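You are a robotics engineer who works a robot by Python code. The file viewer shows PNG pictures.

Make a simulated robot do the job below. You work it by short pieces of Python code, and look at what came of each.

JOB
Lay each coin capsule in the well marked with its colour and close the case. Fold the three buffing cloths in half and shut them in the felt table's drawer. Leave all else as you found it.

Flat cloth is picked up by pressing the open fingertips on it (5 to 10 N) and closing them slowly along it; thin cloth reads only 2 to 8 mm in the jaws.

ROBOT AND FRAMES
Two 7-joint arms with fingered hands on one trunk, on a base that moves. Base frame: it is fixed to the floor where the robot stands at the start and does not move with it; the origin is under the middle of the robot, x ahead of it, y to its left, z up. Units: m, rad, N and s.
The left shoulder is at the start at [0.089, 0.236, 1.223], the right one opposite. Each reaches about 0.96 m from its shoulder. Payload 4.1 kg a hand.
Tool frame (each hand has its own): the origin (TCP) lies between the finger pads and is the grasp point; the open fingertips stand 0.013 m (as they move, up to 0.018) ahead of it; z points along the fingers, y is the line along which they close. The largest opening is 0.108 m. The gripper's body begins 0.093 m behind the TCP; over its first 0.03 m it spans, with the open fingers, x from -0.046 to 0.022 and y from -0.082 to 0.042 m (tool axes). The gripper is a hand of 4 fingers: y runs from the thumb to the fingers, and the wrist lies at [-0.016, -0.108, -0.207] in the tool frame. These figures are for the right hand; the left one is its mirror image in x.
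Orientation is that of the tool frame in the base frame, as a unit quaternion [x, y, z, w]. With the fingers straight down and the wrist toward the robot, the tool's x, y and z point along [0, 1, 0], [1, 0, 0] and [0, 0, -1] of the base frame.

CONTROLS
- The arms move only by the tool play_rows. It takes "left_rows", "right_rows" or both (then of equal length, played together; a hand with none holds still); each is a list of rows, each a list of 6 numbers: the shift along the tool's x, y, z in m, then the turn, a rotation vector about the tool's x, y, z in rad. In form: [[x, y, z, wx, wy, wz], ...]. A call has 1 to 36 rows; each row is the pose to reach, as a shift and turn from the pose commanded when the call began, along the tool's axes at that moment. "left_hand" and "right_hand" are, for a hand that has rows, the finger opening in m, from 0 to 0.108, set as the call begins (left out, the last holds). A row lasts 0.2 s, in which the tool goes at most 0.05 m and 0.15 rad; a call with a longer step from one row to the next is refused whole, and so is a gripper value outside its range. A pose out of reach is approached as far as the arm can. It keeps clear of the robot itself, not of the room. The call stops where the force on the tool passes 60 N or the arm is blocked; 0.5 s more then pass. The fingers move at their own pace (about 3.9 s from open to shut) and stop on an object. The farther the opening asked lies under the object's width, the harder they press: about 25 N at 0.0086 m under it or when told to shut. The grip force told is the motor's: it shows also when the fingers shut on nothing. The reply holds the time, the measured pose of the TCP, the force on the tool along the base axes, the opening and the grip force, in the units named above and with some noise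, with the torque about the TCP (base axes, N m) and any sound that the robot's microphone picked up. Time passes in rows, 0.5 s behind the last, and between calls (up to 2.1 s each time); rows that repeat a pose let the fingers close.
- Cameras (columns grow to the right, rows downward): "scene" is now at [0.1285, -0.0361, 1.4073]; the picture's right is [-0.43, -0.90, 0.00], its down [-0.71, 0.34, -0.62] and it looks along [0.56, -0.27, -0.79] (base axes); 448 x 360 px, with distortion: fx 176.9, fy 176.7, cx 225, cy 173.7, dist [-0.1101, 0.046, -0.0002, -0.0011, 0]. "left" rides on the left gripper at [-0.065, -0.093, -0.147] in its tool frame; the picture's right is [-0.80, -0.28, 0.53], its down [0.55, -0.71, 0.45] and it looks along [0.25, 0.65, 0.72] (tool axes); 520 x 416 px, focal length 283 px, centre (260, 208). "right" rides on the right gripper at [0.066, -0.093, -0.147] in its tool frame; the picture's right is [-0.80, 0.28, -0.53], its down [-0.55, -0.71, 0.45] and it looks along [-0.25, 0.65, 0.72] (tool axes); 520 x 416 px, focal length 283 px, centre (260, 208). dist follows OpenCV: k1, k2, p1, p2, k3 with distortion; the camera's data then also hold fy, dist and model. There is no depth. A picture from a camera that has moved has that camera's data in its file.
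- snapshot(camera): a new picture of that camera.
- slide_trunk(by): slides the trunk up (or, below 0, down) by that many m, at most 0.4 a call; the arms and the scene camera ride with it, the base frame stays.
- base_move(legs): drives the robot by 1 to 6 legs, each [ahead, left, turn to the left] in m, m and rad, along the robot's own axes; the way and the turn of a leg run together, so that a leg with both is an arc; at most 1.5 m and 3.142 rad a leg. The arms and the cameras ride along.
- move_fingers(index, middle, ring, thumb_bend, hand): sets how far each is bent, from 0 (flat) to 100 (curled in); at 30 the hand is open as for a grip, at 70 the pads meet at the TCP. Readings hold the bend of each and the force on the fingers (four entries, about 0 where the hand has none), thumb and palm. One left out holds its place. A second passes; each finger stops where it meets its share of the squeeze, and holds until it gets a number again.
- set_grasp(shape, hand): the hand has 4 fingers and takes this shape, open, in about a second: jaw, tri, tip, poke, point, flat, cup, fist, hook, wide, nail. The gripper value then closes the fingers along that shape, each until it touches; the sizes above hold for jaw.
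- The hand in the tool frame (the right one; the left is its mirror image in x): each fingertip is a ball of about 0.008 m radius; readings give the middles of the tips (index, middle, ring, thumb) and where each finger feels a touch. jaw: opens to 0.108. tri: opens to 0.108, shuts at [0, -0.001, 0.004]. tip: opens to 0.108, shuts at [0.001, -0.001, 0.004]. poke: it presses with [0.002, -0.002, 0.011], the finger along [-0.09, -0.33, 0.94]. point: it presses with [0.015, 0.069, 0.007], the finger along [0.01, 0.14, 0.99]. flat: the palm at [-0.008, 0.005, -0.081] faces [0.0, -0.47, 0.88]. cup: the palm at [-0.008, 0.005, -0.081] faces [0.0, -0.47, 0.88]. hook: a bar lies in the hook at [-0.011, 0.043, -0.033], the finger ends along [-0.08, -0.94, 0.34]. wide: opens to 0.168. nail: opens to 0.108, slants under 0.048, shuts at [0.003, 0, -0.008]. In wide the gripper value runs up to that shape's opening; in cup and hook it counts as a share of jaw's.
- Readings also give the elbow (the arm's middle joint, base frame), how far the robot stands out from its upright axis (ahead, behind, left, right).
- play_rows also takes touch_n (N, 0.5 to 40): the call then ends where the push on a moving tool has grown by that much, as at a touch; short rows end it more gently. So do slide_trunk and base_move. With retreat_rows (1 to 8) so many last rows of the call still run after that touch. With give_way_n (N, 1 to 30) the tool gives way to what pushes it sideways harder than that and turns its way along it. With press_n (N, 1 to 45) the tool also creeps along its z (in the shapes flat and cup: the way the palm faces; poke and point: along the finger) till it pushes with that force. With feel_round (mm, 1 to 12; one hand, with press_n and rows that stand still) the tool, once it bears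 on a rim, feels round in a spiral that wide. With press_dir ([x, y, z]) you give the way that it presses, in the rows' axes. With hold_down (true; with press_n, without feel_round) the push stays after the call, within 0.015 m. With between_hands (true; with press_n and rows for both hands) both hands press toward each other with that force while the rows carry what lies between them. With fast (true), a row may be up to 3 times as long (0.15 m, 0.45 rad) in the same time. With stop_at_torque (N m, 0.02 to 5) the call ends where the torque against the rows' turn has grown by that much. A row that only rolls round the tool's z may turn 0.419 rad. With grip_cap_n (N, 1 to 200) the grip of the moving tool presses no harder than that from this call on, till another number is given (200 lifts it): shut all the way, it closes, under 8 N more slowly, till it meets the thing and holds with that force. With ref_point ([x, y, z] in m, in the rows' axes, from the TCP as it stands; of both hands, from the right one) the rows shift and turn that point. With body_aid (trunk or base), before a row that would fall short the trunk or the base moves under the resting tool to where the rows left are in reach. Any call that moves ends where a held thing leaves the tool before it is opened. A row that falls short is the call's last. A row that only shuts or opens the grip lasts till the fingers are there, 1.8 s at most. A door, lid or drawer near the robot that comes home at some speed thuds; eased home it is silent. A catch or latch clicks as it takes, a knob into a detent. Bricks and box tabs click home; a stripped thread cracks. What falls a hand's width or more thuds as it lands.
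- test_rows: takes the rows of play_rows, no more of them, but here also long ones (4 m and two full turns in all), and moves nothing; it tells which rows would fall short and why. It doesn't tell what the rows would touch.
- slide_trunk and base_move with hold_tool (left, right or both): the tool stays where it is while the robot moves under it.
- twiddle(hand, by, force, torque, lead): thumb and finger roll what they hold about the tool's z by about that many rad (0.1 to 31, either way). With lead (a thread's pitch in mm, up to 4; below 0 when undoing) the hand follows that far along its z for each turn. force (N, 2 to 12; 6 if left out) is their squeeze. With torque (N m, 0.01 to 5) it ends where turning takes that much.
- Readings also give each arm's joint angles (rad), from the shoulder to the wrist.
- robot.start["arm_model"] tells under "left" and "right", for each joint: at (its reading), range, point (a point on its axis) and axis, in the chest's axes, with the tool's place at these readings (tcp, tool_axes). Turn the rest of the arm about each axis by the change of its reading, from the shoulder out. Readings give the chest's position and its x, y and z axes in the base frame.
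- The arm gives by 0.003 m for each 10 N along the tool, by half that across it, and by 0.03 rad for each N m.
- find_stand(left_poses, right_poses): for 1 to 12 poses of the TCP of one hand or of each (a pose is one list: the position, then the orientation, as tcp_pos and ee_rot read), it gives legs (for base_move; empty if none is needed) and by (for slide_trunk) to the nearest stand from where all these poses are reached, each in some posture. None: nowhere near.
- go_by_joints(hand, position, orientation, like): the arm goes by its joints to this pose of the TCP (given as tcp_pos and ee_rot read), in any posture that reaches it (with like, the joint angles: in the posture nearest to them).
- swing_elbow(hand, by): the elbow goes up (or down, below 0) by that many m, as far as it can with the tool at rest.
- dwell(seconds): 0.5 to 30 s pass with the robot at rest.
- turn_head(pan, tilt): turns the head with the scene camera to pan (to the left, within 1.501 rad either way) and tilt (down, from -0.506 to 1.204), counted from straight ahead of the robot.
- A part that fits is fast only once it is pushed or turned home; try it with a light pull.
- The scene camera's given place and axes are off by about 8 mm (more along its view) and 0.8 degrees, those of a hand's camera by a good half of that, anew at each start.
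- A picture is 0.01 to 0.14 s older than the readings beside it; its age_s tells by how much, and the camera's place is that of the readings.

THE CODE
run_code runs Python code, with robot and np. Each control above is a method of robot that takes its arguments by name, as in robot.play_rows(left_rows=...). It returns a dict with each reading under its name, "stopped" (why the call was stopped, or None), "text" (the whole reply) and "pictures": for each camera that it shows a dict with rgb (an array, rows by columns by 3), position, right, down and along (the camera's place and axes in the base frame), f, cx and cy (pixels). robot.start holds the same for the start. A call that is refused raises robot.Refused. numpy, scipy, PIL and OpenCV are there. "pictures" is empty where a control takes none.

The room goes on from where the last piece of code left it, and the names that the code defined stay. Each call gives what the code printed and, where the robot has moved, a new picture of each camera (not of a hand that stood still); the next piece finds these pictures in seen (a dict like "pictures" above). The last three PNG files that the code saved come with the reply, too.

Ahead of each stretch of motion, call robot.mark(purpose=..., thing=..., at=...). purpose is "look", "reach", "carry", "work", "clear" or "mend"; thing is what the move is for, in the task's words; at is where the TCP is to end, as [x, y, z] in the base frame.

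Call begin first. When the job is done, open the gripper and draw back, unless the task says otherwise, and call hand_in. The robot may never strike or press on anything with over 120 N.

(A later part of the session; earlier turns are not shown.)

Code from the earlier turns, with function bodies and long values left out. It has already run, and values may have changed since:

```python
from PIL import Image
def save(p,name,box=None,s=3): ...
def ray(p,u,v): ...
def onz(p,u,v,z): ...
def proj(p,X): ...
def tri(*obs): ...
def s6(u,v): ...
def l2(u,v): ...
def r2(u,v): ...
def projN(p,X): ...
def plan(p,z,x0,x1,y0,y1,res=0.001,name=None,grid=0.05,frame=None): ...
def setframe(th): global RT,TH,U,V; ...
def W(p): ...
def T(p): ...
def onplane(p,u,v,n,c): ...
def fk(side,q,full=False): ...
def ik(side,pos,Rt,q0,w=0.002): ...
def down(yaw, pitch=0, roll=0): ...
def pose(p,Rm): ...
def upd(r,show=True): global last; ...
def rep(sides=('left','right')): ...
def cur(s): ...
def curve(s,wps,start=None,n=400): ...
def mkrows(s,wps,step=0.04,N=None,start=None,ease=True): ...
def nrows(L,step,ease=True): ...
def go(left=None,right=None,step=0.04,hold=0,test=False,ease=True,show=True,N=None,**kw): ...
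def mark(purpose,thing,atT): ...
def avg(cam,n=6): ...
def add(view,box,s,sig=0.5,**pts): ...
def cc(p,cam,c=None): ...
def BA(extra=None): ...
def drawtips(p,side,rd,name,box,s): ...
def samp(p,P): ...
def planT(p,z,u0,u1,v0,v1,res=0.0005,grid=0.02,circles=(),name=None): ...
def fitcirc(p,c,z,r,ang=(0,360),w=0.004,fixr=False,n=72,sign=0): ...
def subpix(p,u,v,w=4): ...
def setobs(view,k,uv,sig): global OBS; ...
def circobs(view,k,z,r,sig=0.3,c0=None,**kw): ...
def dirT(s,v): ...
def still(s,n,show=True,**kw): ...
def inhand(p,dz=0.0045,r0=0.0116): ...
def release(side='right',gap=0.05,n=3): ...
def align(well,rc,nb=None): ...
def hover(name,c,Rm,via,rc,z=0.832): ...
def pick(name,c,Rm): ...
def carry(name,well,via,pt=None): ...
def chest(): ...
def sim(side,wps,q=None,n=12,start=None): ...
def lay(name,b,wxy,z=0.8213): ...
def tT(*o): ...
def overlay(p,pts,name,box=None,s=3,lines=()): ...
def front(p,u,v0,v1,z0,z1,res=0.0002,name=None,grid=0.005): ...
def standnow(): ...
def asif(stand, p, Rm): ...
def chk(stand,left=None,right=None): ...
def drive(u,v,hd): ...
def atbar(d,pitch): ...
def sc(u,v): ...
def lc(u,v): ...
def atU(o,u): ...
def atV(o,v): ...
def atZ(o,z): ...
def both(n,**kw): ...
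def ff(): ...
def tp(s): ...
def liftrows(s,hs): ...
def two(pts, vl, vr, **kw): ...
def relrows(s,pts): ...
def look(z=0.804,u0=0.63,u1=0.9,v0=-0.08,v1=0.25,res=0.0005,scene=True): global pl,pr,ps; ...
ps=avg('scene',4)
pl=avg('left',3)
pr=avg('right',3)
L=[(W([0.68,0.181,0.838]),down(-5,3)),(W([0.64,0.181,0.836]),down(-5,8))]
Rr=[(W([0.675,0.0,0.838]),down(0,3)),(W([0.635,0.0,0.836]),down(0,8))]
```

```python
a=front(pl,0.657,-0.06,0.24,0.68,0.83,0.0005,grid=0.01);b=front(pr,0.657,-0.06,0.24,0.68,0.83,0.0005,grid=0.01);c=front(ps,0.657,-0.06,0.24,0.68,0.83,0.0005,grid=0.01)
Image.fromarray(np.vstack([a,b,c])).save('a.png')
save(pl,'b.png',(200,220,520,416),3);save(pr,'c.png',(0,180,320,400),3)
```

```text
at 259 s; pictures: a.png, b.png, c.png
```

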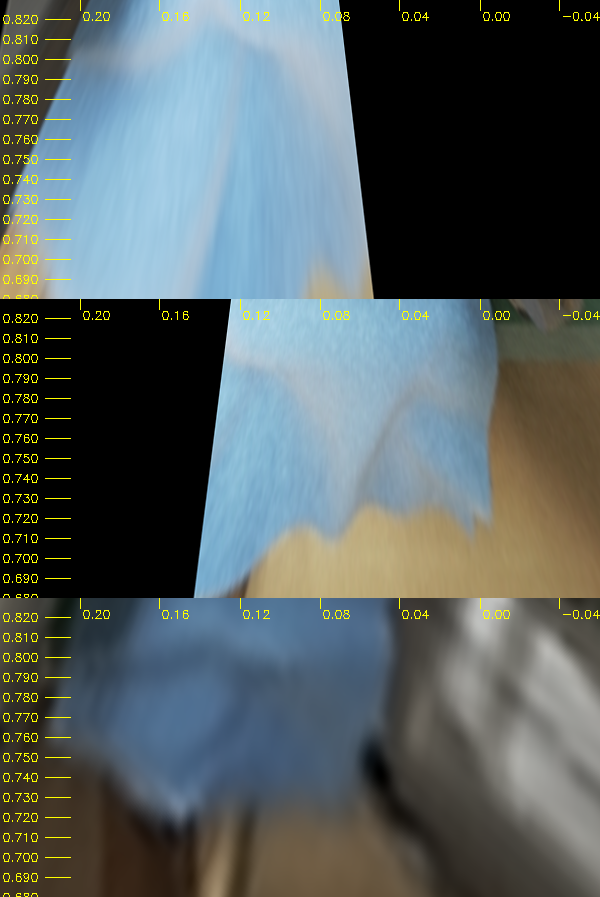

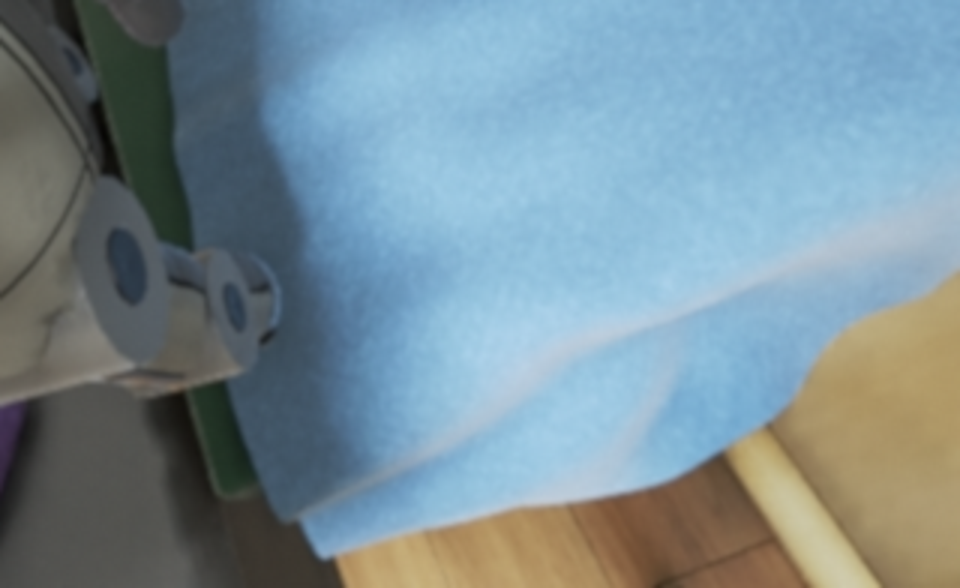

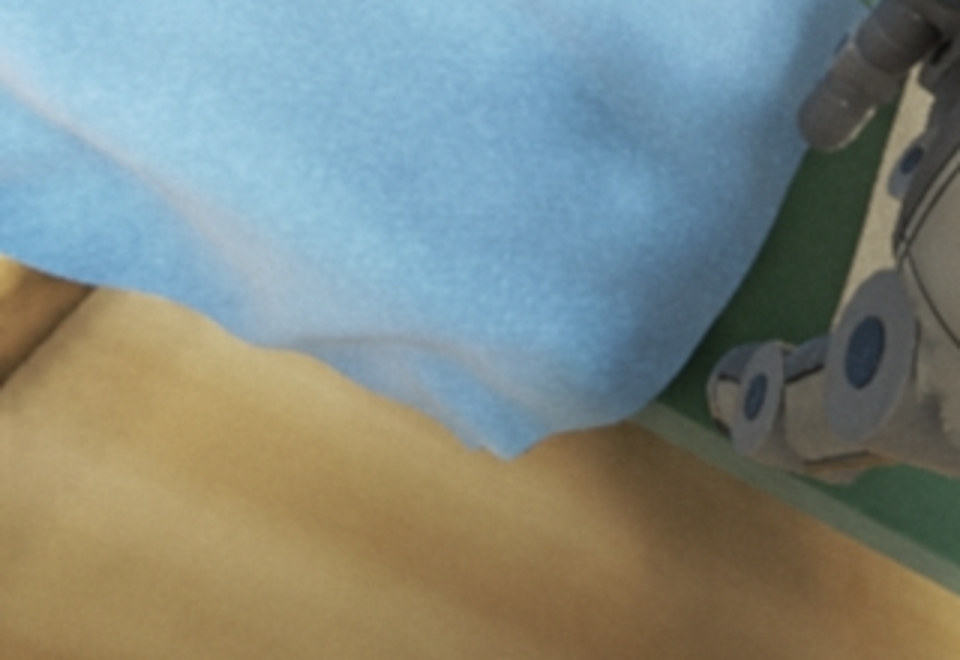

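```python
mark('reach','blue cloth',[0.723,0.184,0.814])
go(left=[(W([0.722,0.183,0.83]),down(-6,0.4)),(W([0.723,0.184,0.8165]),down(-7,0.4))],
   right=[(W([0.6945,-0.005,0.83]),down(-6,0.4)),(W([0.695,-0.004,0.8165]),down(-7,0.4))],N=6)
both(4,press_n=6);rep();ff()
both(9,press_n=6,left_hand=0.008,right_hand=0.008,grip_cap_n=20);rep();ff()
pl=avg('left',3);pr=avg('right',3);save(pl,'a.png',(160,120,460,400),3);save(pr,'b.png',(60,120,360,400),3)
```

```text
t 260.9 stopped: None
  left T [0.7232 0.184  0.8161] yaw -6.9 z [ 0.009 -0.003 -1.   ] F [-0.3  0.2  1.9] gap 0.0518 grip 0.1 elbowT [0.441 0.49  1.12 ] q [ 0.73  0.76 -1.4   1.77  0.19 -1.02  1.45]
  right T [ 0.6953 -0.0038  0.8165] yaw -6.9 z [ 0.011 -0.006 -1.   ] F [-0.3 -0.9  0.4] gap 0.0522 grip 0.1 elbowT [ 0.354 -0.253  0.978] q [ 0.39  0.23 -0.91  1.65 -0.16 -1.41  1.17]
t 262.0 stopped: None
  left T [0.7224 0.1841 0.8133] yaw -6.9 z [ 0.009 -0.003 -1.   ] F [2.5 0.1 4. ] gap 0.0518 grip 0.1 elbowT [0.44  0.489 1.118] q [ 0.73  0.76 -1.4   1.76  0.18 -1.01  1.45]
  right T [ 0.6955 -0.0036  0.8126] yaw -6.9 z [ 0.017 -0.003 -1.   ] F [-1.  -1.3  7.1] gap 0.0522 grip 0.1 elbowT [ 0.353 -0.252  0.978] q [ 0.38  0.22 -0.92  1.64 -0.17 -1.4   1.17]
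   left fingers [0.1, 0.0, 0.0, 0.0, 0.0, 0.1] tips [[0.0006, 0.0344, 0.0039], [0.0093, -0.0037, -0.0508], [0.0024, -0.0339, 0.0034]]
   right fingers [5.0, 0.0, 0.0, 0.0, 0.0, 0.0] tips [[-0.0003, 0.0331, 0.0039], [-0.0088, -0.0038, -0.0507], [-0.0028, -0.0348, 0.0031]]
t 266.0 stopped: None
  left T [0.7222 0.1831 0.8134] yaw -6.9 z [ 0.01  -0.004 -1.   ] F [1.  0.5 5.7] gap 0.0016 grip 0.5 elbowT [0.44  0.488 1.117] q [ 0.73  0.76 -1.39  1.76  0.18 -1.01  1.45]
  right T [ 0.695  -0.0036  0.8136] yaw -6.9 z [ 0.011 -0.003 -1.   ] F [-2.9  0.1  6.8] gap 0.0049 grip 1.4 elbowT [ 0.353 -0.252  0.978] q [ 0.39  0.22 -0.91  1.64 -0.16 -1.4   1.16]
   left fingers [0.1, 0.0, 0.0, 0.0, 0.1, 0.0] tips [[-0.0021, 0.005, 0.0039], [0.0085, -0.0036, -0.0522], [-0.0013, -0.0114, 0.0031]]
   right fingers [0.0, 0.1, 0.0, 0.0, 0.1, 0.0] tips [[0.0025, 0.0046, 0.0027], [-0.0091, -0.0041, -0.055], [0.0, -0.012, 0.0031]]
at 266 s; pictures: scene, right, left, a.png, b.png
```

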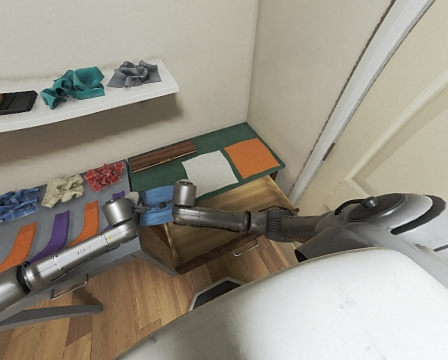

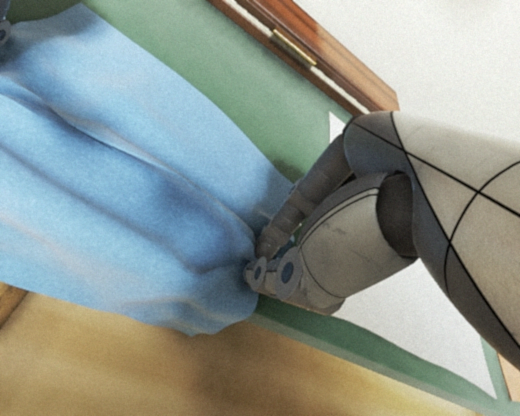

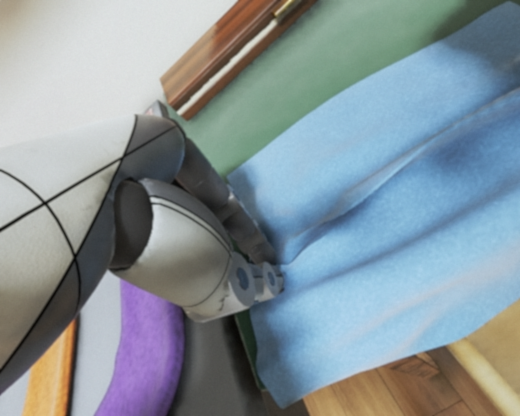

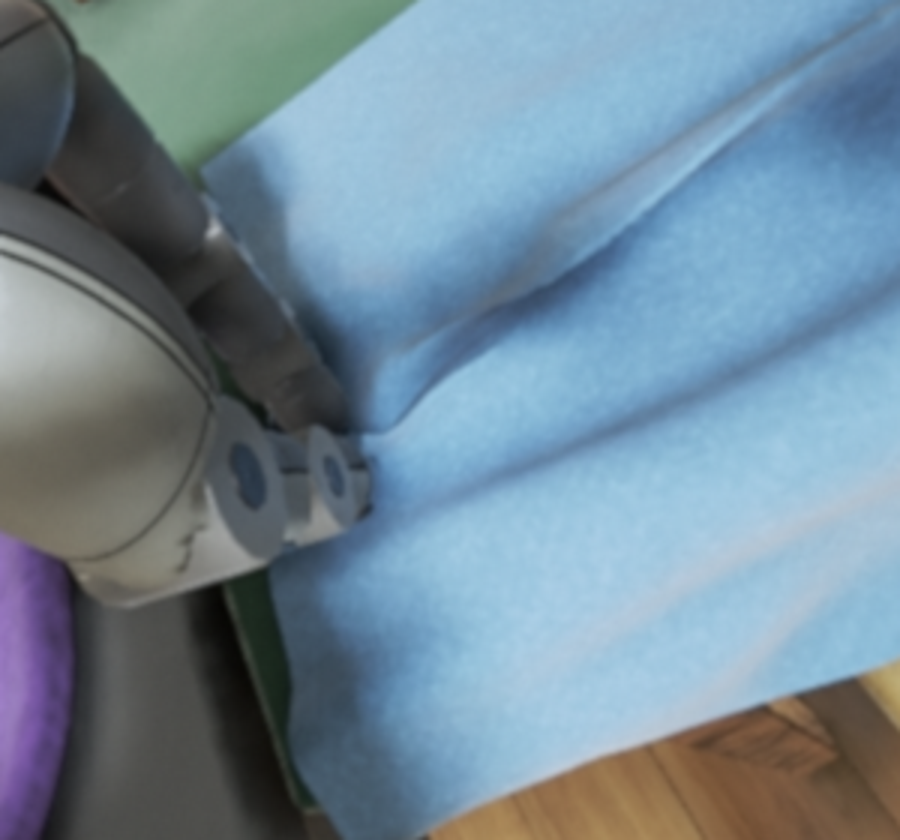

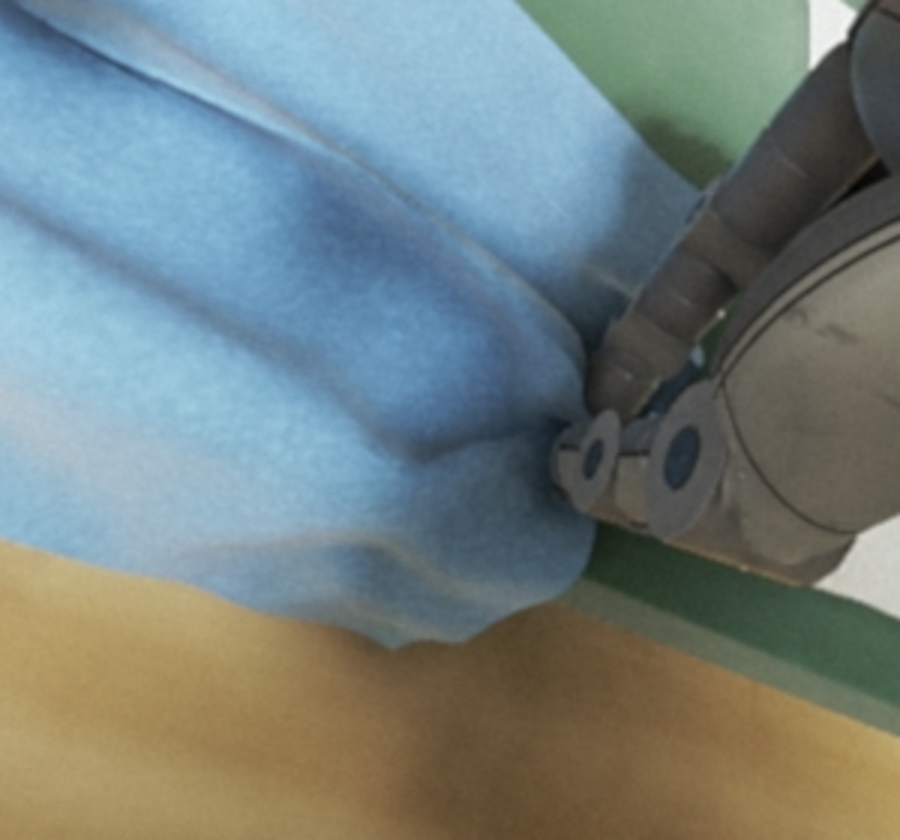

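```python
both(3,left_hand=0.0,right_hand=0.0,grip_cap_n=6);rep();ff()
mark('work','blue cloth',[0.71,0.184,0.86])
hs=[0.002,0.005,0.01,0.018,0.028,0.038,0.045]
upd(robot.play_rows(left_rows=liftrows('left',hs),right_rows=liftrows('right',hs)));ff()
pl=avg('left',3);pr=avg('right',3);save(pl,'a.png',None,2);save(pr,'b.png',None,2)
```

```text
t 267.1 stopped: None
  left T [0.722  0.183  0.8133] yaw -6.9 z [ 0.01  -0.004 -1.   ] F [1.4 0.2 5.4] gap 0.0 grip 6.1 elbowT [0.44  0.488 1.117] q [ 0.73  0.76 -1.39  1.76  0.18 -1.01  1.45]
  right T [ 0.6948 -0.0036  0.8137] yaw -6.9 z [ 0.01  -0.004 -1.   ] F [-3.7 -0.   7.3] gap 0.0029 grip 6.7 elbowT [ 0.353 -0.252  0.978] q [ 0.39  0.22 -0.91  1.64 -0.16 -1.4   1.16]
   left fingers [0.0, 0.1, 0.0, 0.1, 0.0, 0.1] tips [[-0.0023, 0.0039, 0.0045], [0.009, -0.0043, -0.0598], [-0.0012, -0.0114, 0.0033]]
   right fingers [0.0, 0.0, 0.0, 0.0, 0.0, 0.0] tips [[0.0027, 0.0043, 0.0039], [-0.0088, -0.0035, -0.0613], [0.0, -0.012, 0.0031]]
t 269.0 stopped: None
  left T [0.7226 0.1836 0.8552] yaw -6.9 z [ 0.009 -0.003 -1.   ] F [-0.5  1.4 -1.5] gap 0.0 grip 6.2 elbowT [0.446 0.5   1.137] q [ 0.76  0.8  -1.36  1.87  0.25 -1.09  1.43]
  right T [ 0.6953 -0.0046  0.8561] yaw -6.9 z [ 0.011 -0.006 -1.   ] F [ 0.1 -0.2 -0.2] gap 0.0004 grip 6.2 elbowT [ 0.361 -0.251  0.982] q [ 0.4   0.22 -0.88  1.75 -0.14 -1.51  1.12]
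   left fingers [0.0, 0.0, 0.1, 0.1, 0.0, 0.0] tips [[-0.0023, 0.0039, 0.0045], [0.0085, -0.0013, -0.0638], [-0.0012, -0.0114, 0.0033]]
   right fingers [0.1, 0.1, 0.0, 0.0, 0.1, 0.0] tips [[0.002, 0.003, 0.0039], [-0.0084, -0.0014, -0.0647], [0.0007, -0.0123, 0.0029]]
at 270 s; pictures: scene, right, left, a.png, b.png
```

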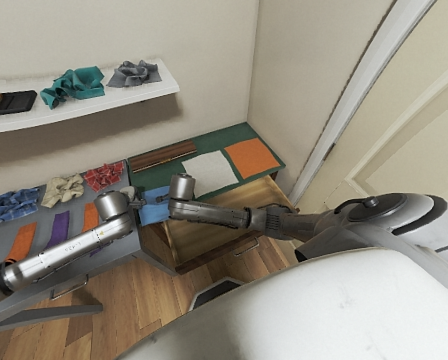

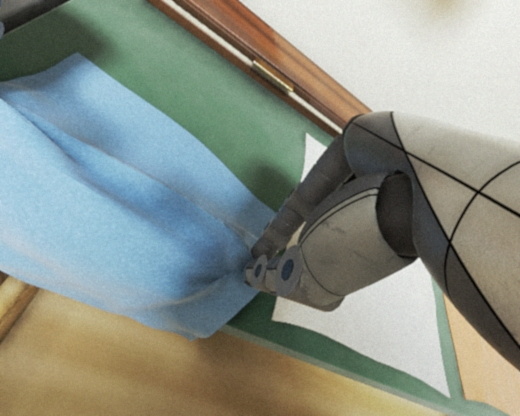

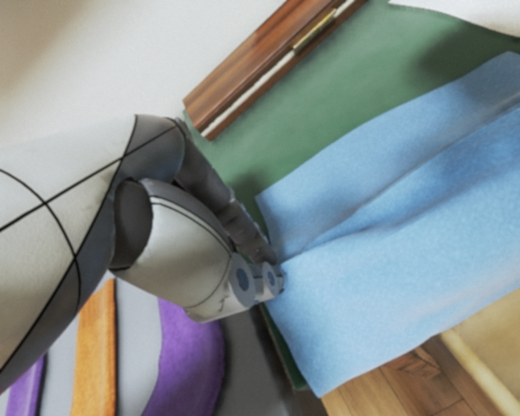

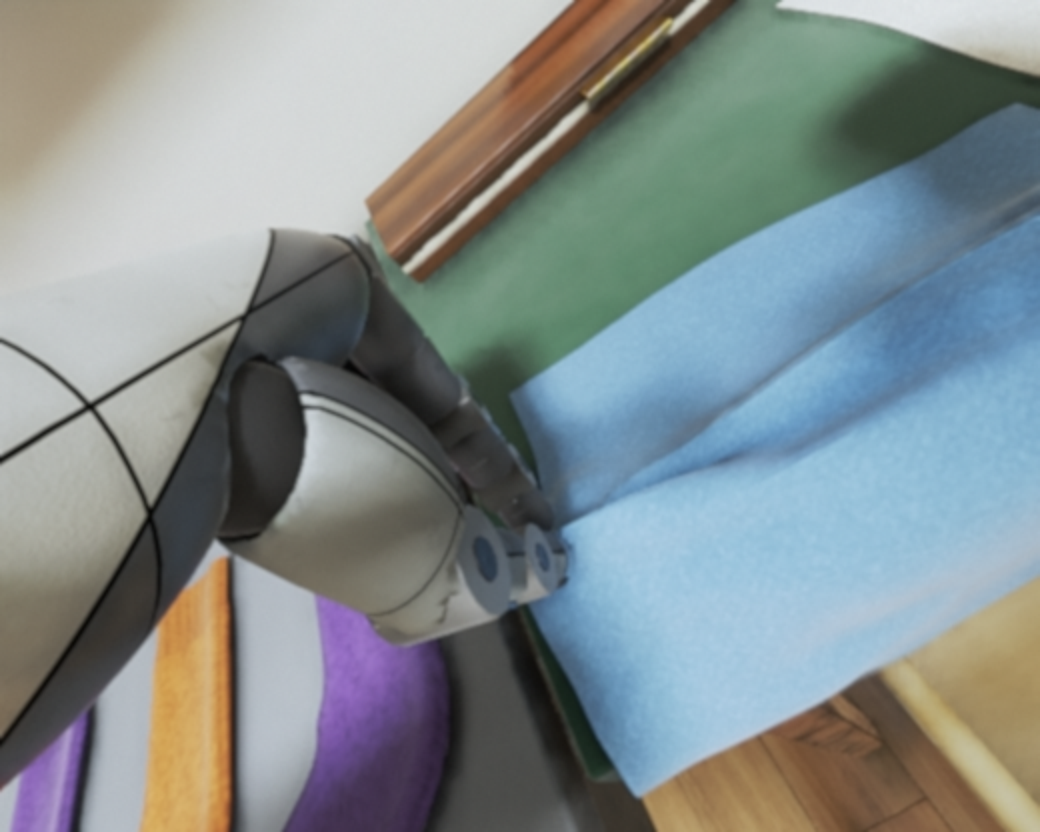

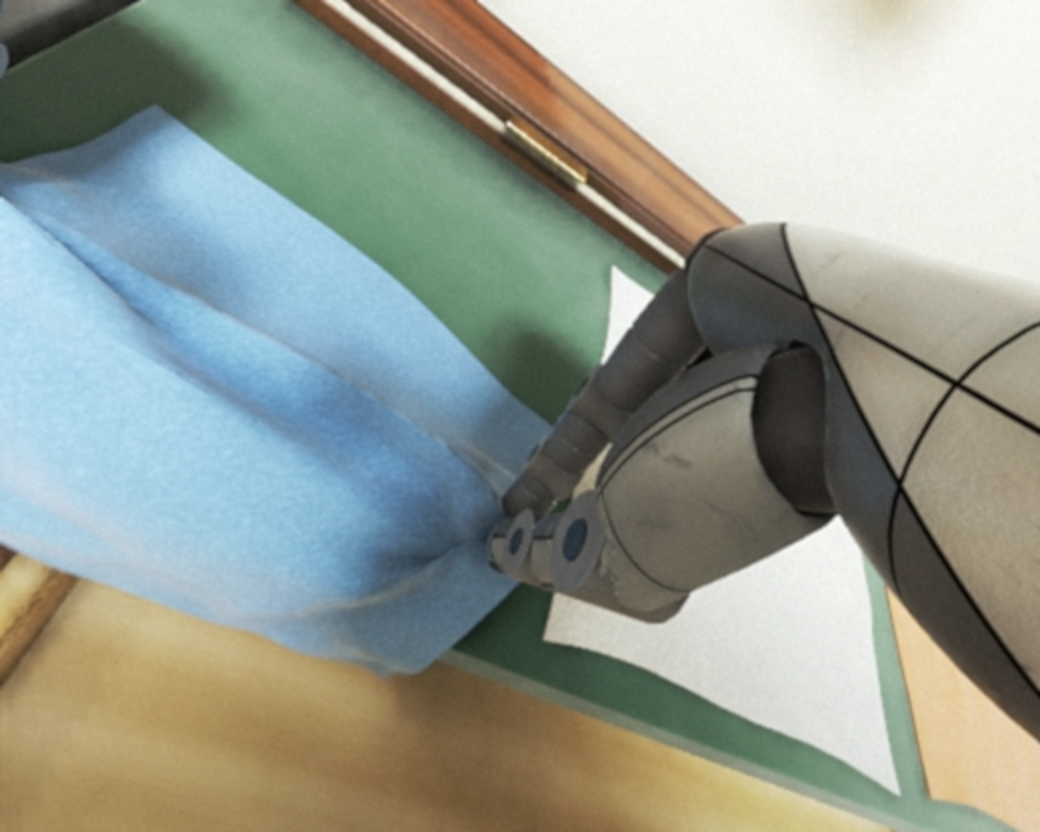

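```python
L=[(W([0.69,0.183,0.885]),down(-4,5)),(W([0.63,0.172,0.90]),down(-1,12)),(W([0.615,0.12,0.897]),down(0,12)),(W([0.63,0.069,0.865]),down(0,12))]
Rr=[(W([0.672,-0.005,0.885]),down(-4,5)),(W([0.626,-0.017,0.90]),down(-1,12)),(W([0.615,-0.069,0.897]),down(0,12)),(W([0.63,-0.12,0.865]),down(0,12))]
L2=[(W([0.64,0.069,0.825]),down(0,12)),(W([0.58,0.069,0.768]),down(0,12)),(W([0.525,0.069,0.715]),down(0,12))]
R2=[(W([0.64,-0.12,0.825]),down(0,12)),(W([0.58,-0.12,0.768]),down(0,12)),(W([0.525,-0.12,0.715]),down(0,12))]
for s,w in(('left',L+L2),('right',Rr+R2)):
    for q,e,el,wr in sim(s,w,n=8): print(s,np.round(q,2),np.round(e,4),np.round(el,3),np.round(wr,3))
go(left=L+L2,right=Rr+R2,N=30,test=True)
```

```text
left [ 0.69  0.84 -1.35  2.05  0.07 -1.25  1.53] 0.0 [0.423 0.516 1.126] [0.553 0.206 1.083]
left [ 0.59  0.82 -1.39  2.18 -0.16 -1.41  1.62] 0.0 [0.396 0.517 1.099] [0.482 0.191 1.08 ]
left [ 0.6   0.67 -1.42  2.15 -0.19 -1.55  1.62] 0.0 [0.41  0.469 1.069] [0.466 0.137 1.077]
left [ 0.63  0.54 -1.44  2.01 -0.19 -1.55  1.63] 0.0 [0.423 0.423 1.051] [0.476 0.09  1.055]
left [ 0.61  0.5  -1.47  1.84 -0.23 -1.42  1.69] 0.0 [0.418 0.412 1.041] [0.491 0.085 1.005]
left [ 0.54  0.48 -1.53  1.8  -0.32 -1.4   1.75] 0.0 [0.394 0.41  1.023] [0.456 0.085 0.967]
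left [ 0.47  0.47 -1.59  1.75 -0.41 -1.4   1.81] 0.0 [0.367 0.409 1.006] [0.415 0.085 0.932]
left [ 0.4   0.44 -1.64  1.68 -0.5  -1.38  1.88] 0.0 [0.341 0.404 0.992] [0.376 0.085 0.895]
right [ 0.34  0.28 -0.94  1.93 -0.25 -1.53  1.1 ] 0.0 [ 0.338 -0.272  0.975] [ 0.526 -0.015  1.083]
right [ 0.24  0.37 -0.99  2.07 -0.36 -1.48  1.1 ] 0.0 [ 0.298 -0.311  0.971] [ 0.473 -0.045  1.08 ]
right [ 0.18  0.49 -0.94  2.14 -0.32 -1.4   1.1 ] 0.0 [ 0.275 -0.357  0.982] [ 0.466 -0.097  1.074]
right [ 0.14  0.57 -0.89  2.08 -0.29 -1.26  1.12] 0.0 [ 0.262 -0.386  0.994] [ 0.48  -0.136  1.047]
right [ 0.13  0.55 -0.9   1.92 -0.34 -1.12  1.17] 0.0 [ 0.255 -0.377  0.988] [ 0.49  -0.136  0.998]
right [ 0.04  0.54 -0.93  1.89 -0.45 -1.05  1.23] 0.0 [ 0.218 -0.376  0.982] [ 0.452 -0.136  0.964]
right [-0.05  0.53 -0.95  1.84 -0.57 -0.98  1.3 ] 0.0 [ 0.182 -0.374  0.979] [ 0.413 -0.136  0.931]
right [-0.13  0.52 -0.96  1.76 -0.71 -0.9   1.4 ] 0.0 [ 0.151 -0.369  0.978] [ 0.376 -0.136  0.895]
30 rows; every row is in reach
left fingertips at the last pose, as now bent (base frame): [[0.535, -0.01, 0.712], [0.516, 0.004, 0.777], [0.515, 0.023, 0.783], [0.519, -0.006, 0.709]]
right fingertips at the last pose, as now bent (base frame): [[0.506, -0.191, 0.712], [0.485, -0.199, 0.777], [0.479, -0.217, 0.783], [0.491, -0.19, 0.71]]
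at 270 s; pictures: scene
```

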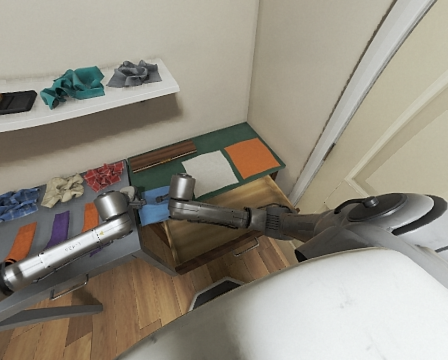

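```python
mark('carry','blue cloth',[0.63,0.069,0.865])
go(left=L,right=Rr,N=18)
pl=cc(avg('left',3),'left');pr=cc(avg('right',3),'right');ps=cc(avg('scene',4),'scene');save(pl,'a.png',None,2);save(pr,'b.png',None,2);save(ps,'c.png',(110,150,300,300),5)
```

```text
t 274.4 stopped: None
  left T [0.63   0.0706 0.8654] yaw -0.3 z [ 0.209 -0.002 -0.978] F [ 2.1 -0.7  1.5] gap 0.0 grip 6.1 elbowT [0.423 0.42  1.051] q [ 0.63  0.53 -1.45  1.98 -0.2  -1.52  1.65]
  right T [ 0.6294 -0.1184  0.8646] yaw -0.3 z [ 0.204  0.002 -0.979] F [-0.1 -1.8  0.6] gap 0.0 grip 6.1 elbowT [ 0.261 -0.385  0.992] q [ 0.14  0.57 -0.9   2.08 -0.29 -1.27  1.13]
at 274 s; pictures: scene, right, left, a.png, b.png, c.png
```

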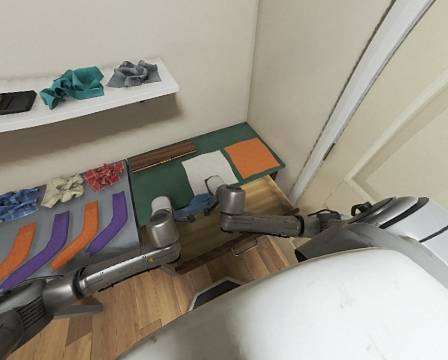

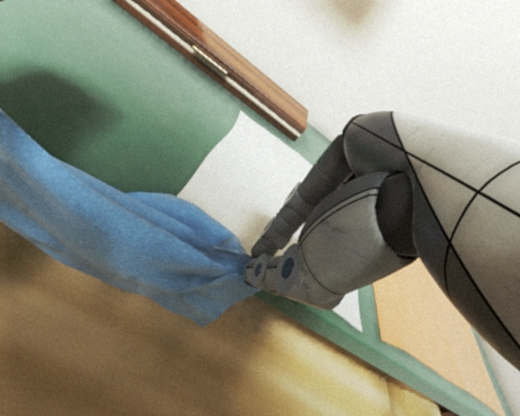

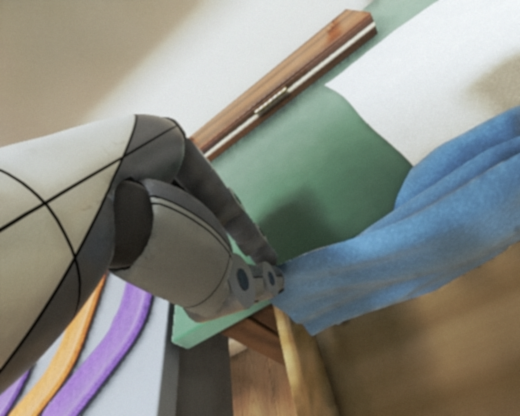

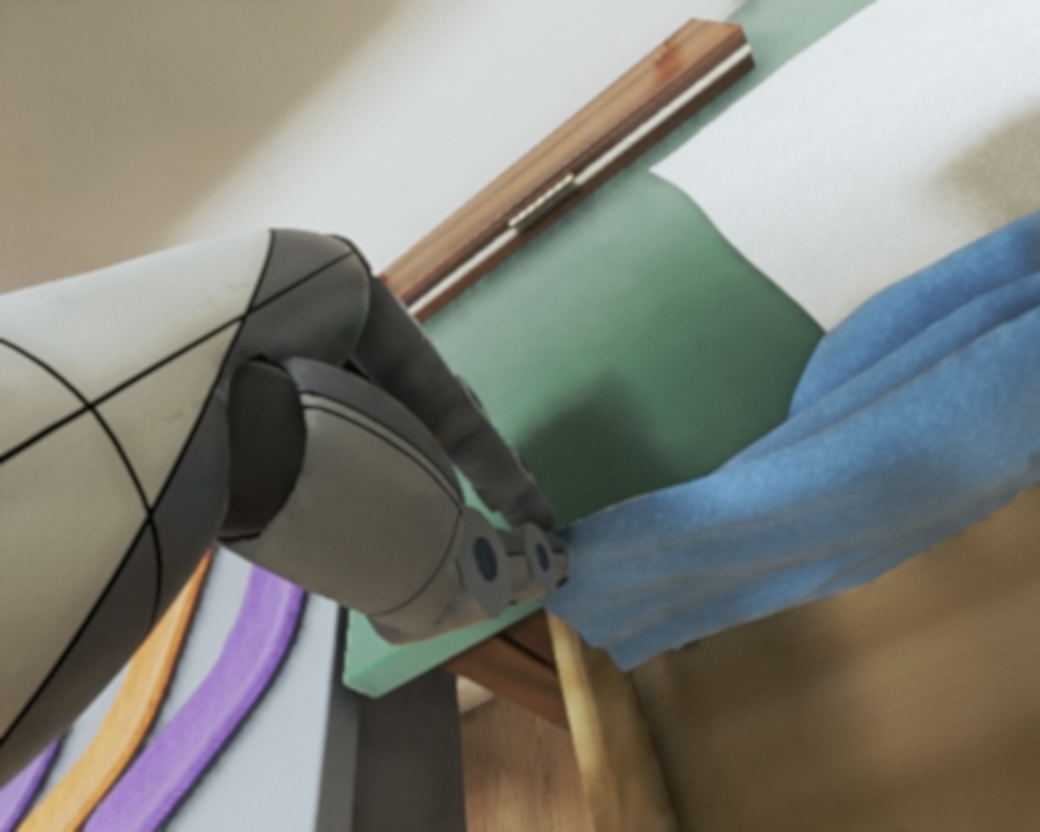

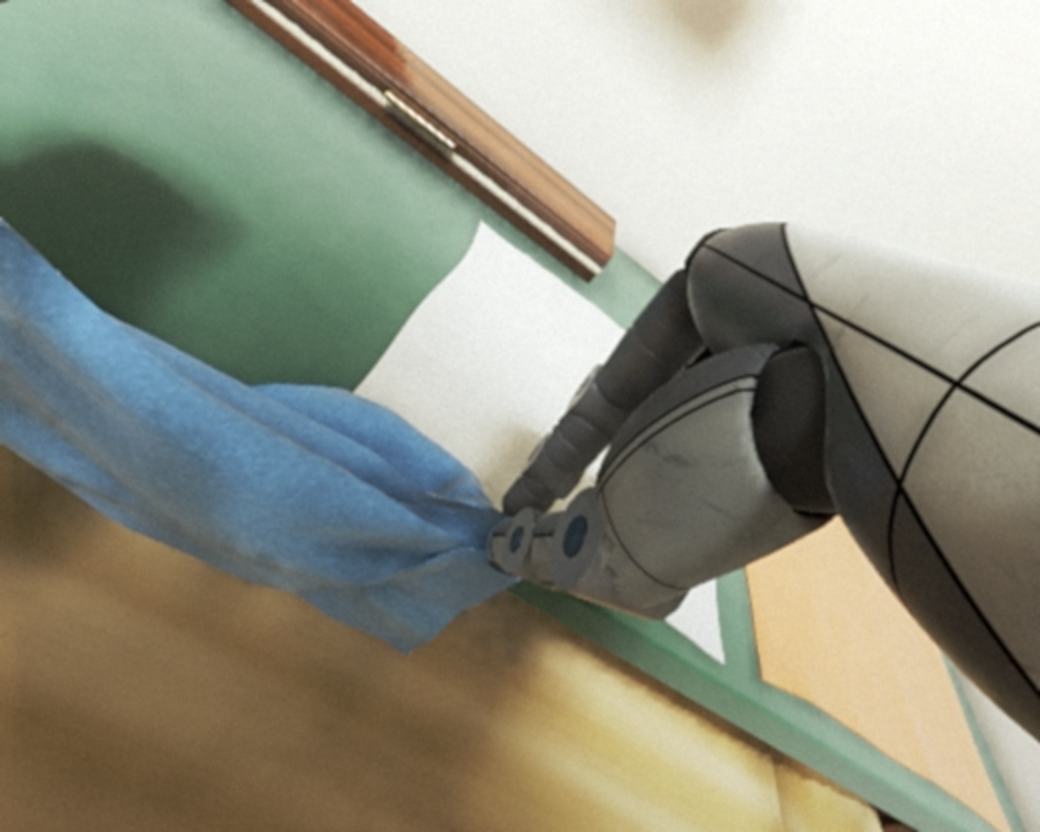

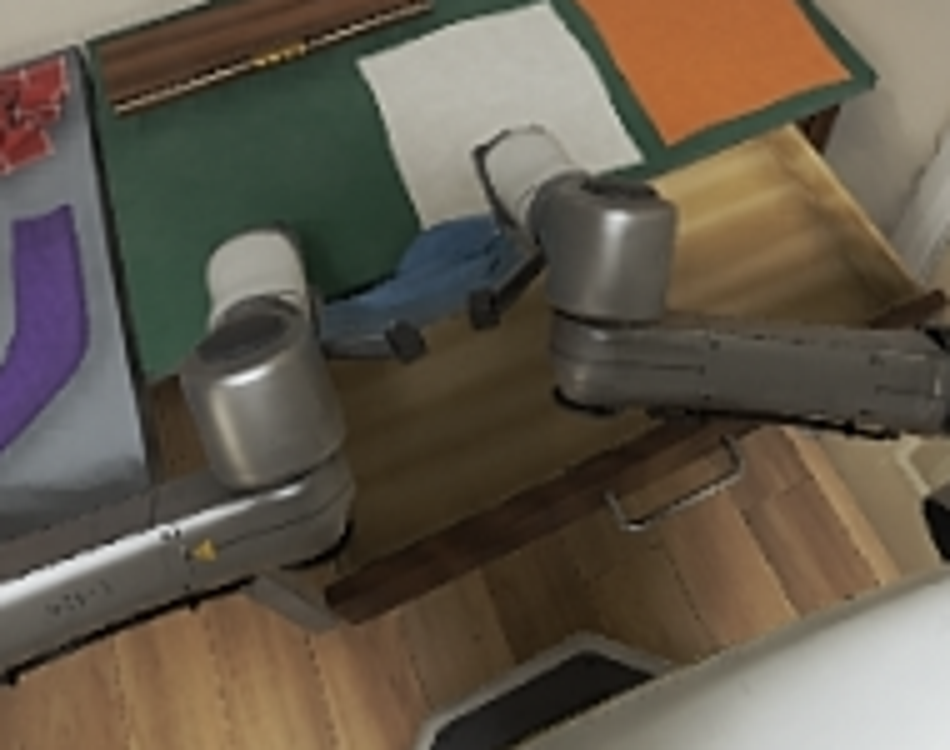

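```python
ims=[]
for z in (0.804,0.825):
    ims.append(np.hstack([planT(p,z,0.58,0.78,-0.16,0.10,0.0006,grid=0.02) for p in(pl,pr,ps)]))
Image.fromarray(np.vstack(ims)).save('a.png')
a=front(ps,0.63,-0.16,0.14,0.68,0.89,0.0005,grid=0.01);Image.fromarray(a).save('b.png')
planT(ps,0.8022,0.62,0.98,-0.58,0.05,0.0007,grid=0.02,name='c.png')
```

```text
at 274 s; pictures: a.png, b.png, c.png
```

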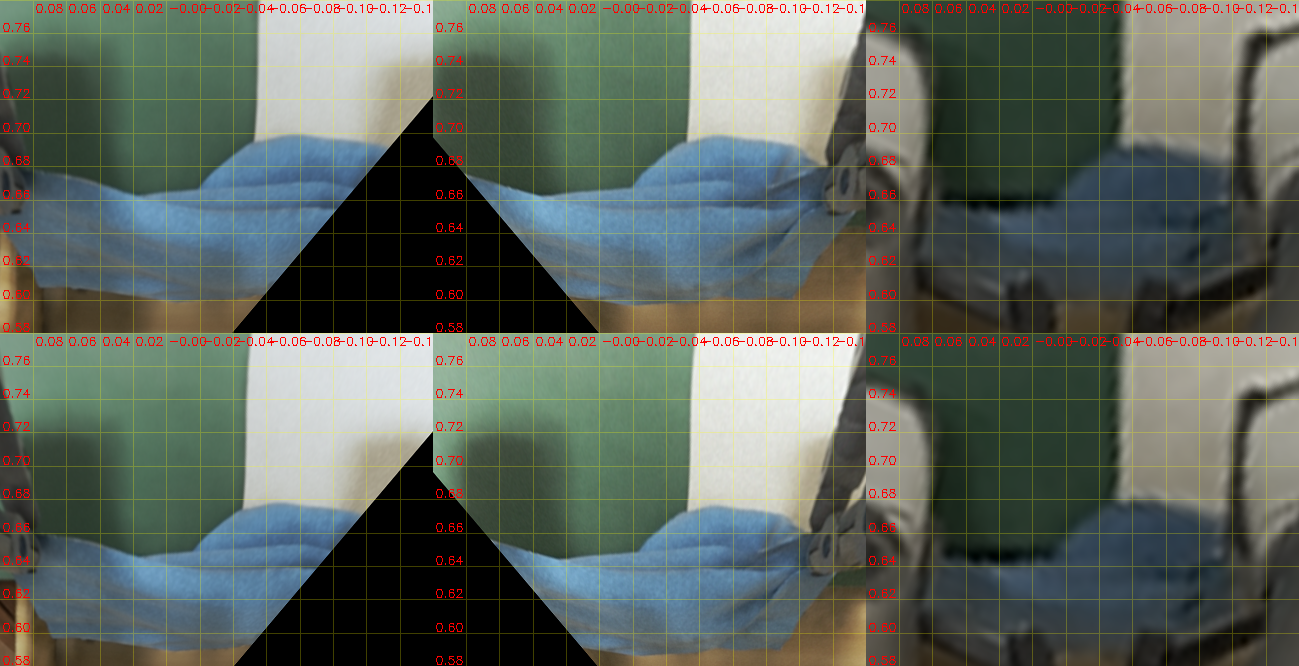

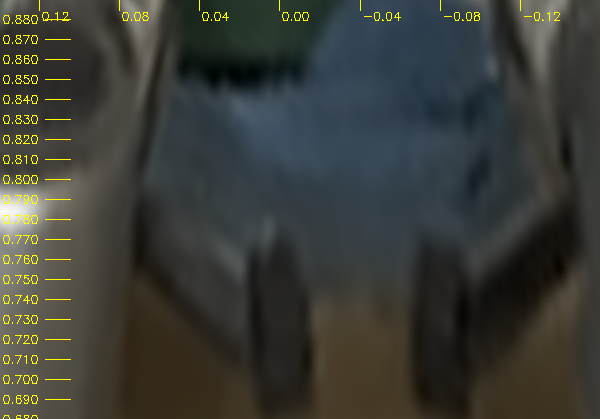

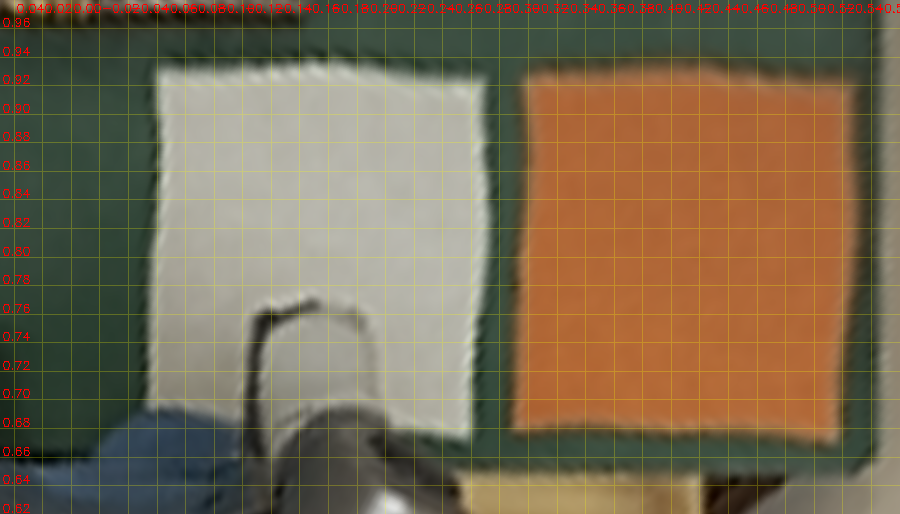

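```python
mark('carry','blue cloth',[0.575,0.069,0.862])
two([(0.60,0.867,14),(0.575,0.862,16)],0.0695,-0.1205,N=7)
pl=cc(avg('left',3),'left');pr=cc(avg('right',3),'right');ps=cc(avg('scene',4),'scene');save(pl,'a.png',None,2);save(pr,'b.png',None,2);save(ps,'c.png',(110,150,300,300),5)
```

```text
t 276.4 stopped: None
  left T [0.5756 0.069  0.8614] yaw 0.2 z [ 0.278  0.001 -0.961] F [3.4 1.3 1.7] gap 0.0 grip 5.8 elbowT [0.397 0.421 1.031] q [ 0.56  0.52 -1.56  2.04 -0.38 -1.63  1.71]
  right T [ 0.5753 -0.121   0.8621] yaw 0.1 z [ 0.274  0.002 -0.962] F [ 0.8 -0.9  0.2] gap 0.0 grip 5.5 elbowT [ 0.204 -0.397  0.991] q [ 0.    0.6  -0.95  2.15 -0.5  -1.21  1.19]
at 277 s; pictures: scene, right, left, a.png, b.png, c.png
```

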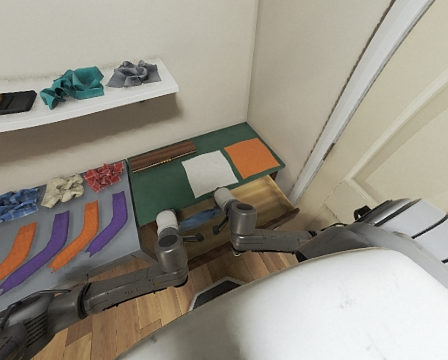

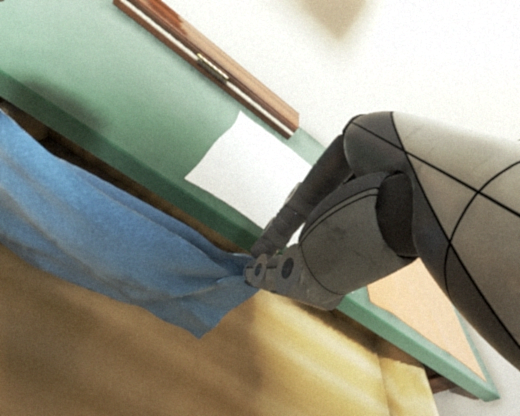

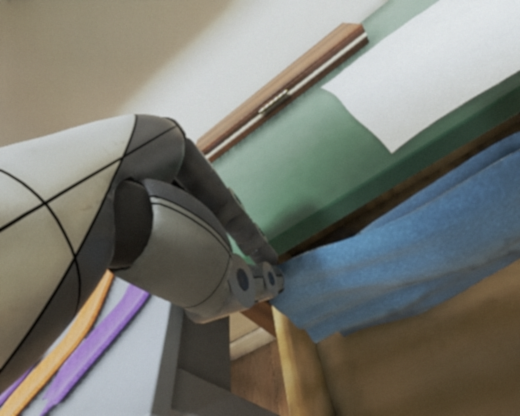

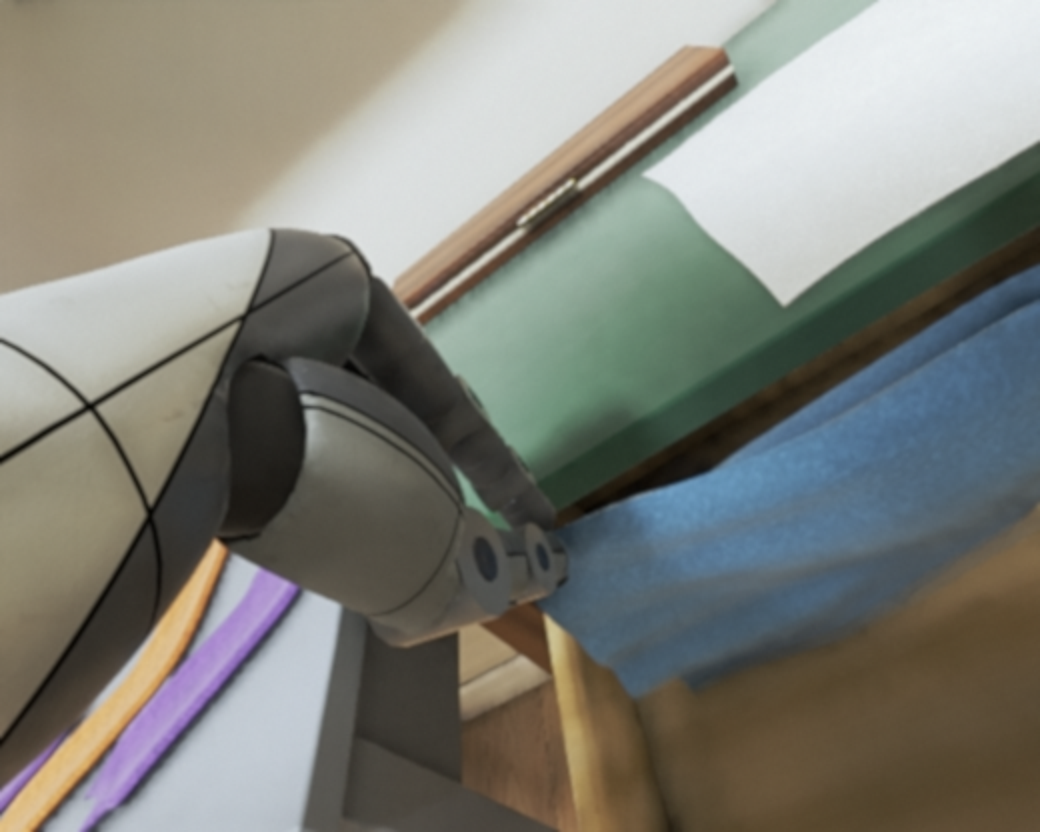

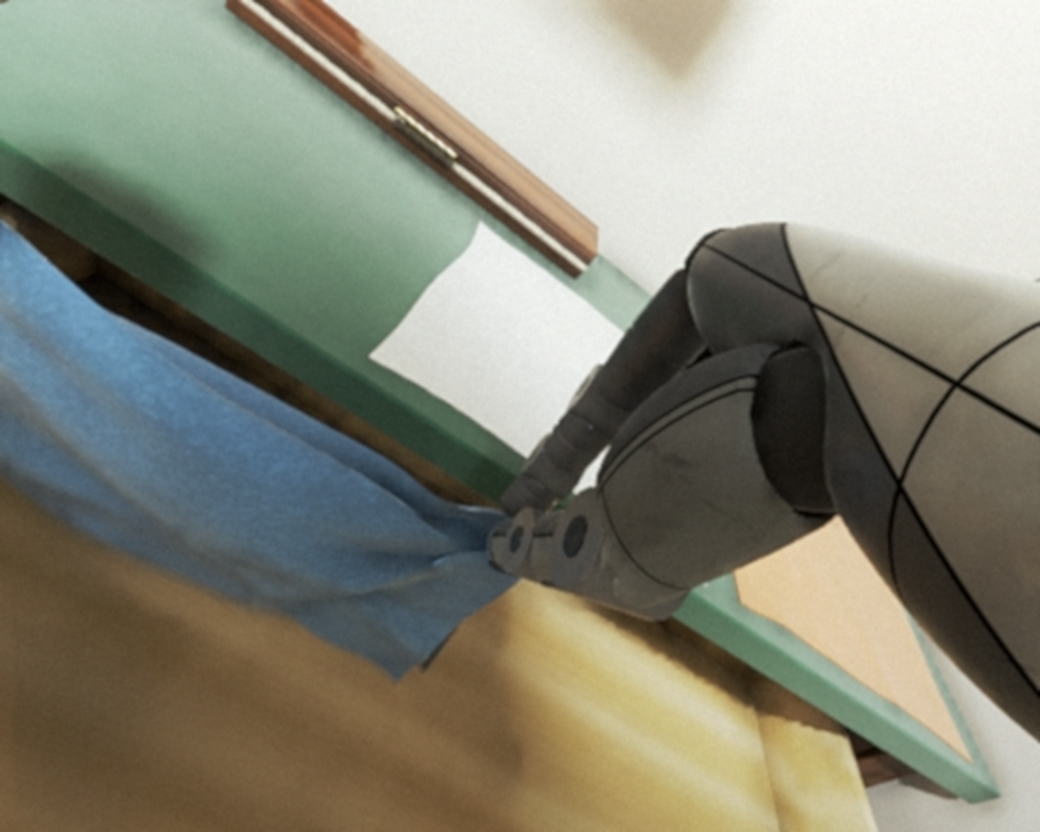

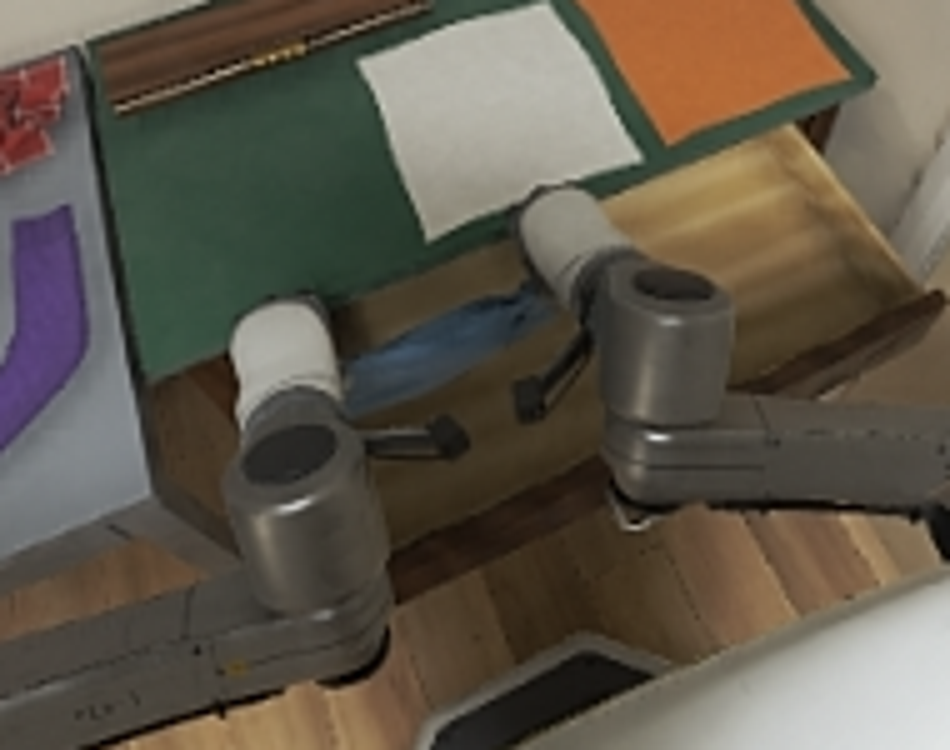

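```python
Image.fromarray(np.vstack([front(p,0.572,-0.18,0.14,0.68,0.88,0.0006,grid=0.01) for p in(pl,pr,ps)])).save('a.png')
ims=[]
for z in (0.69,0.70):
    ims.append(np.hstack([planT(p,z,0.42,0.74,-0.20,0.16,0.0008,grid=0.02) for p in(pl,pr,ps)]))
Image.fromarray(np.vstack(ims)).save('b.png')
```

```text
at 277 s; pictures: a.png, b.png
```

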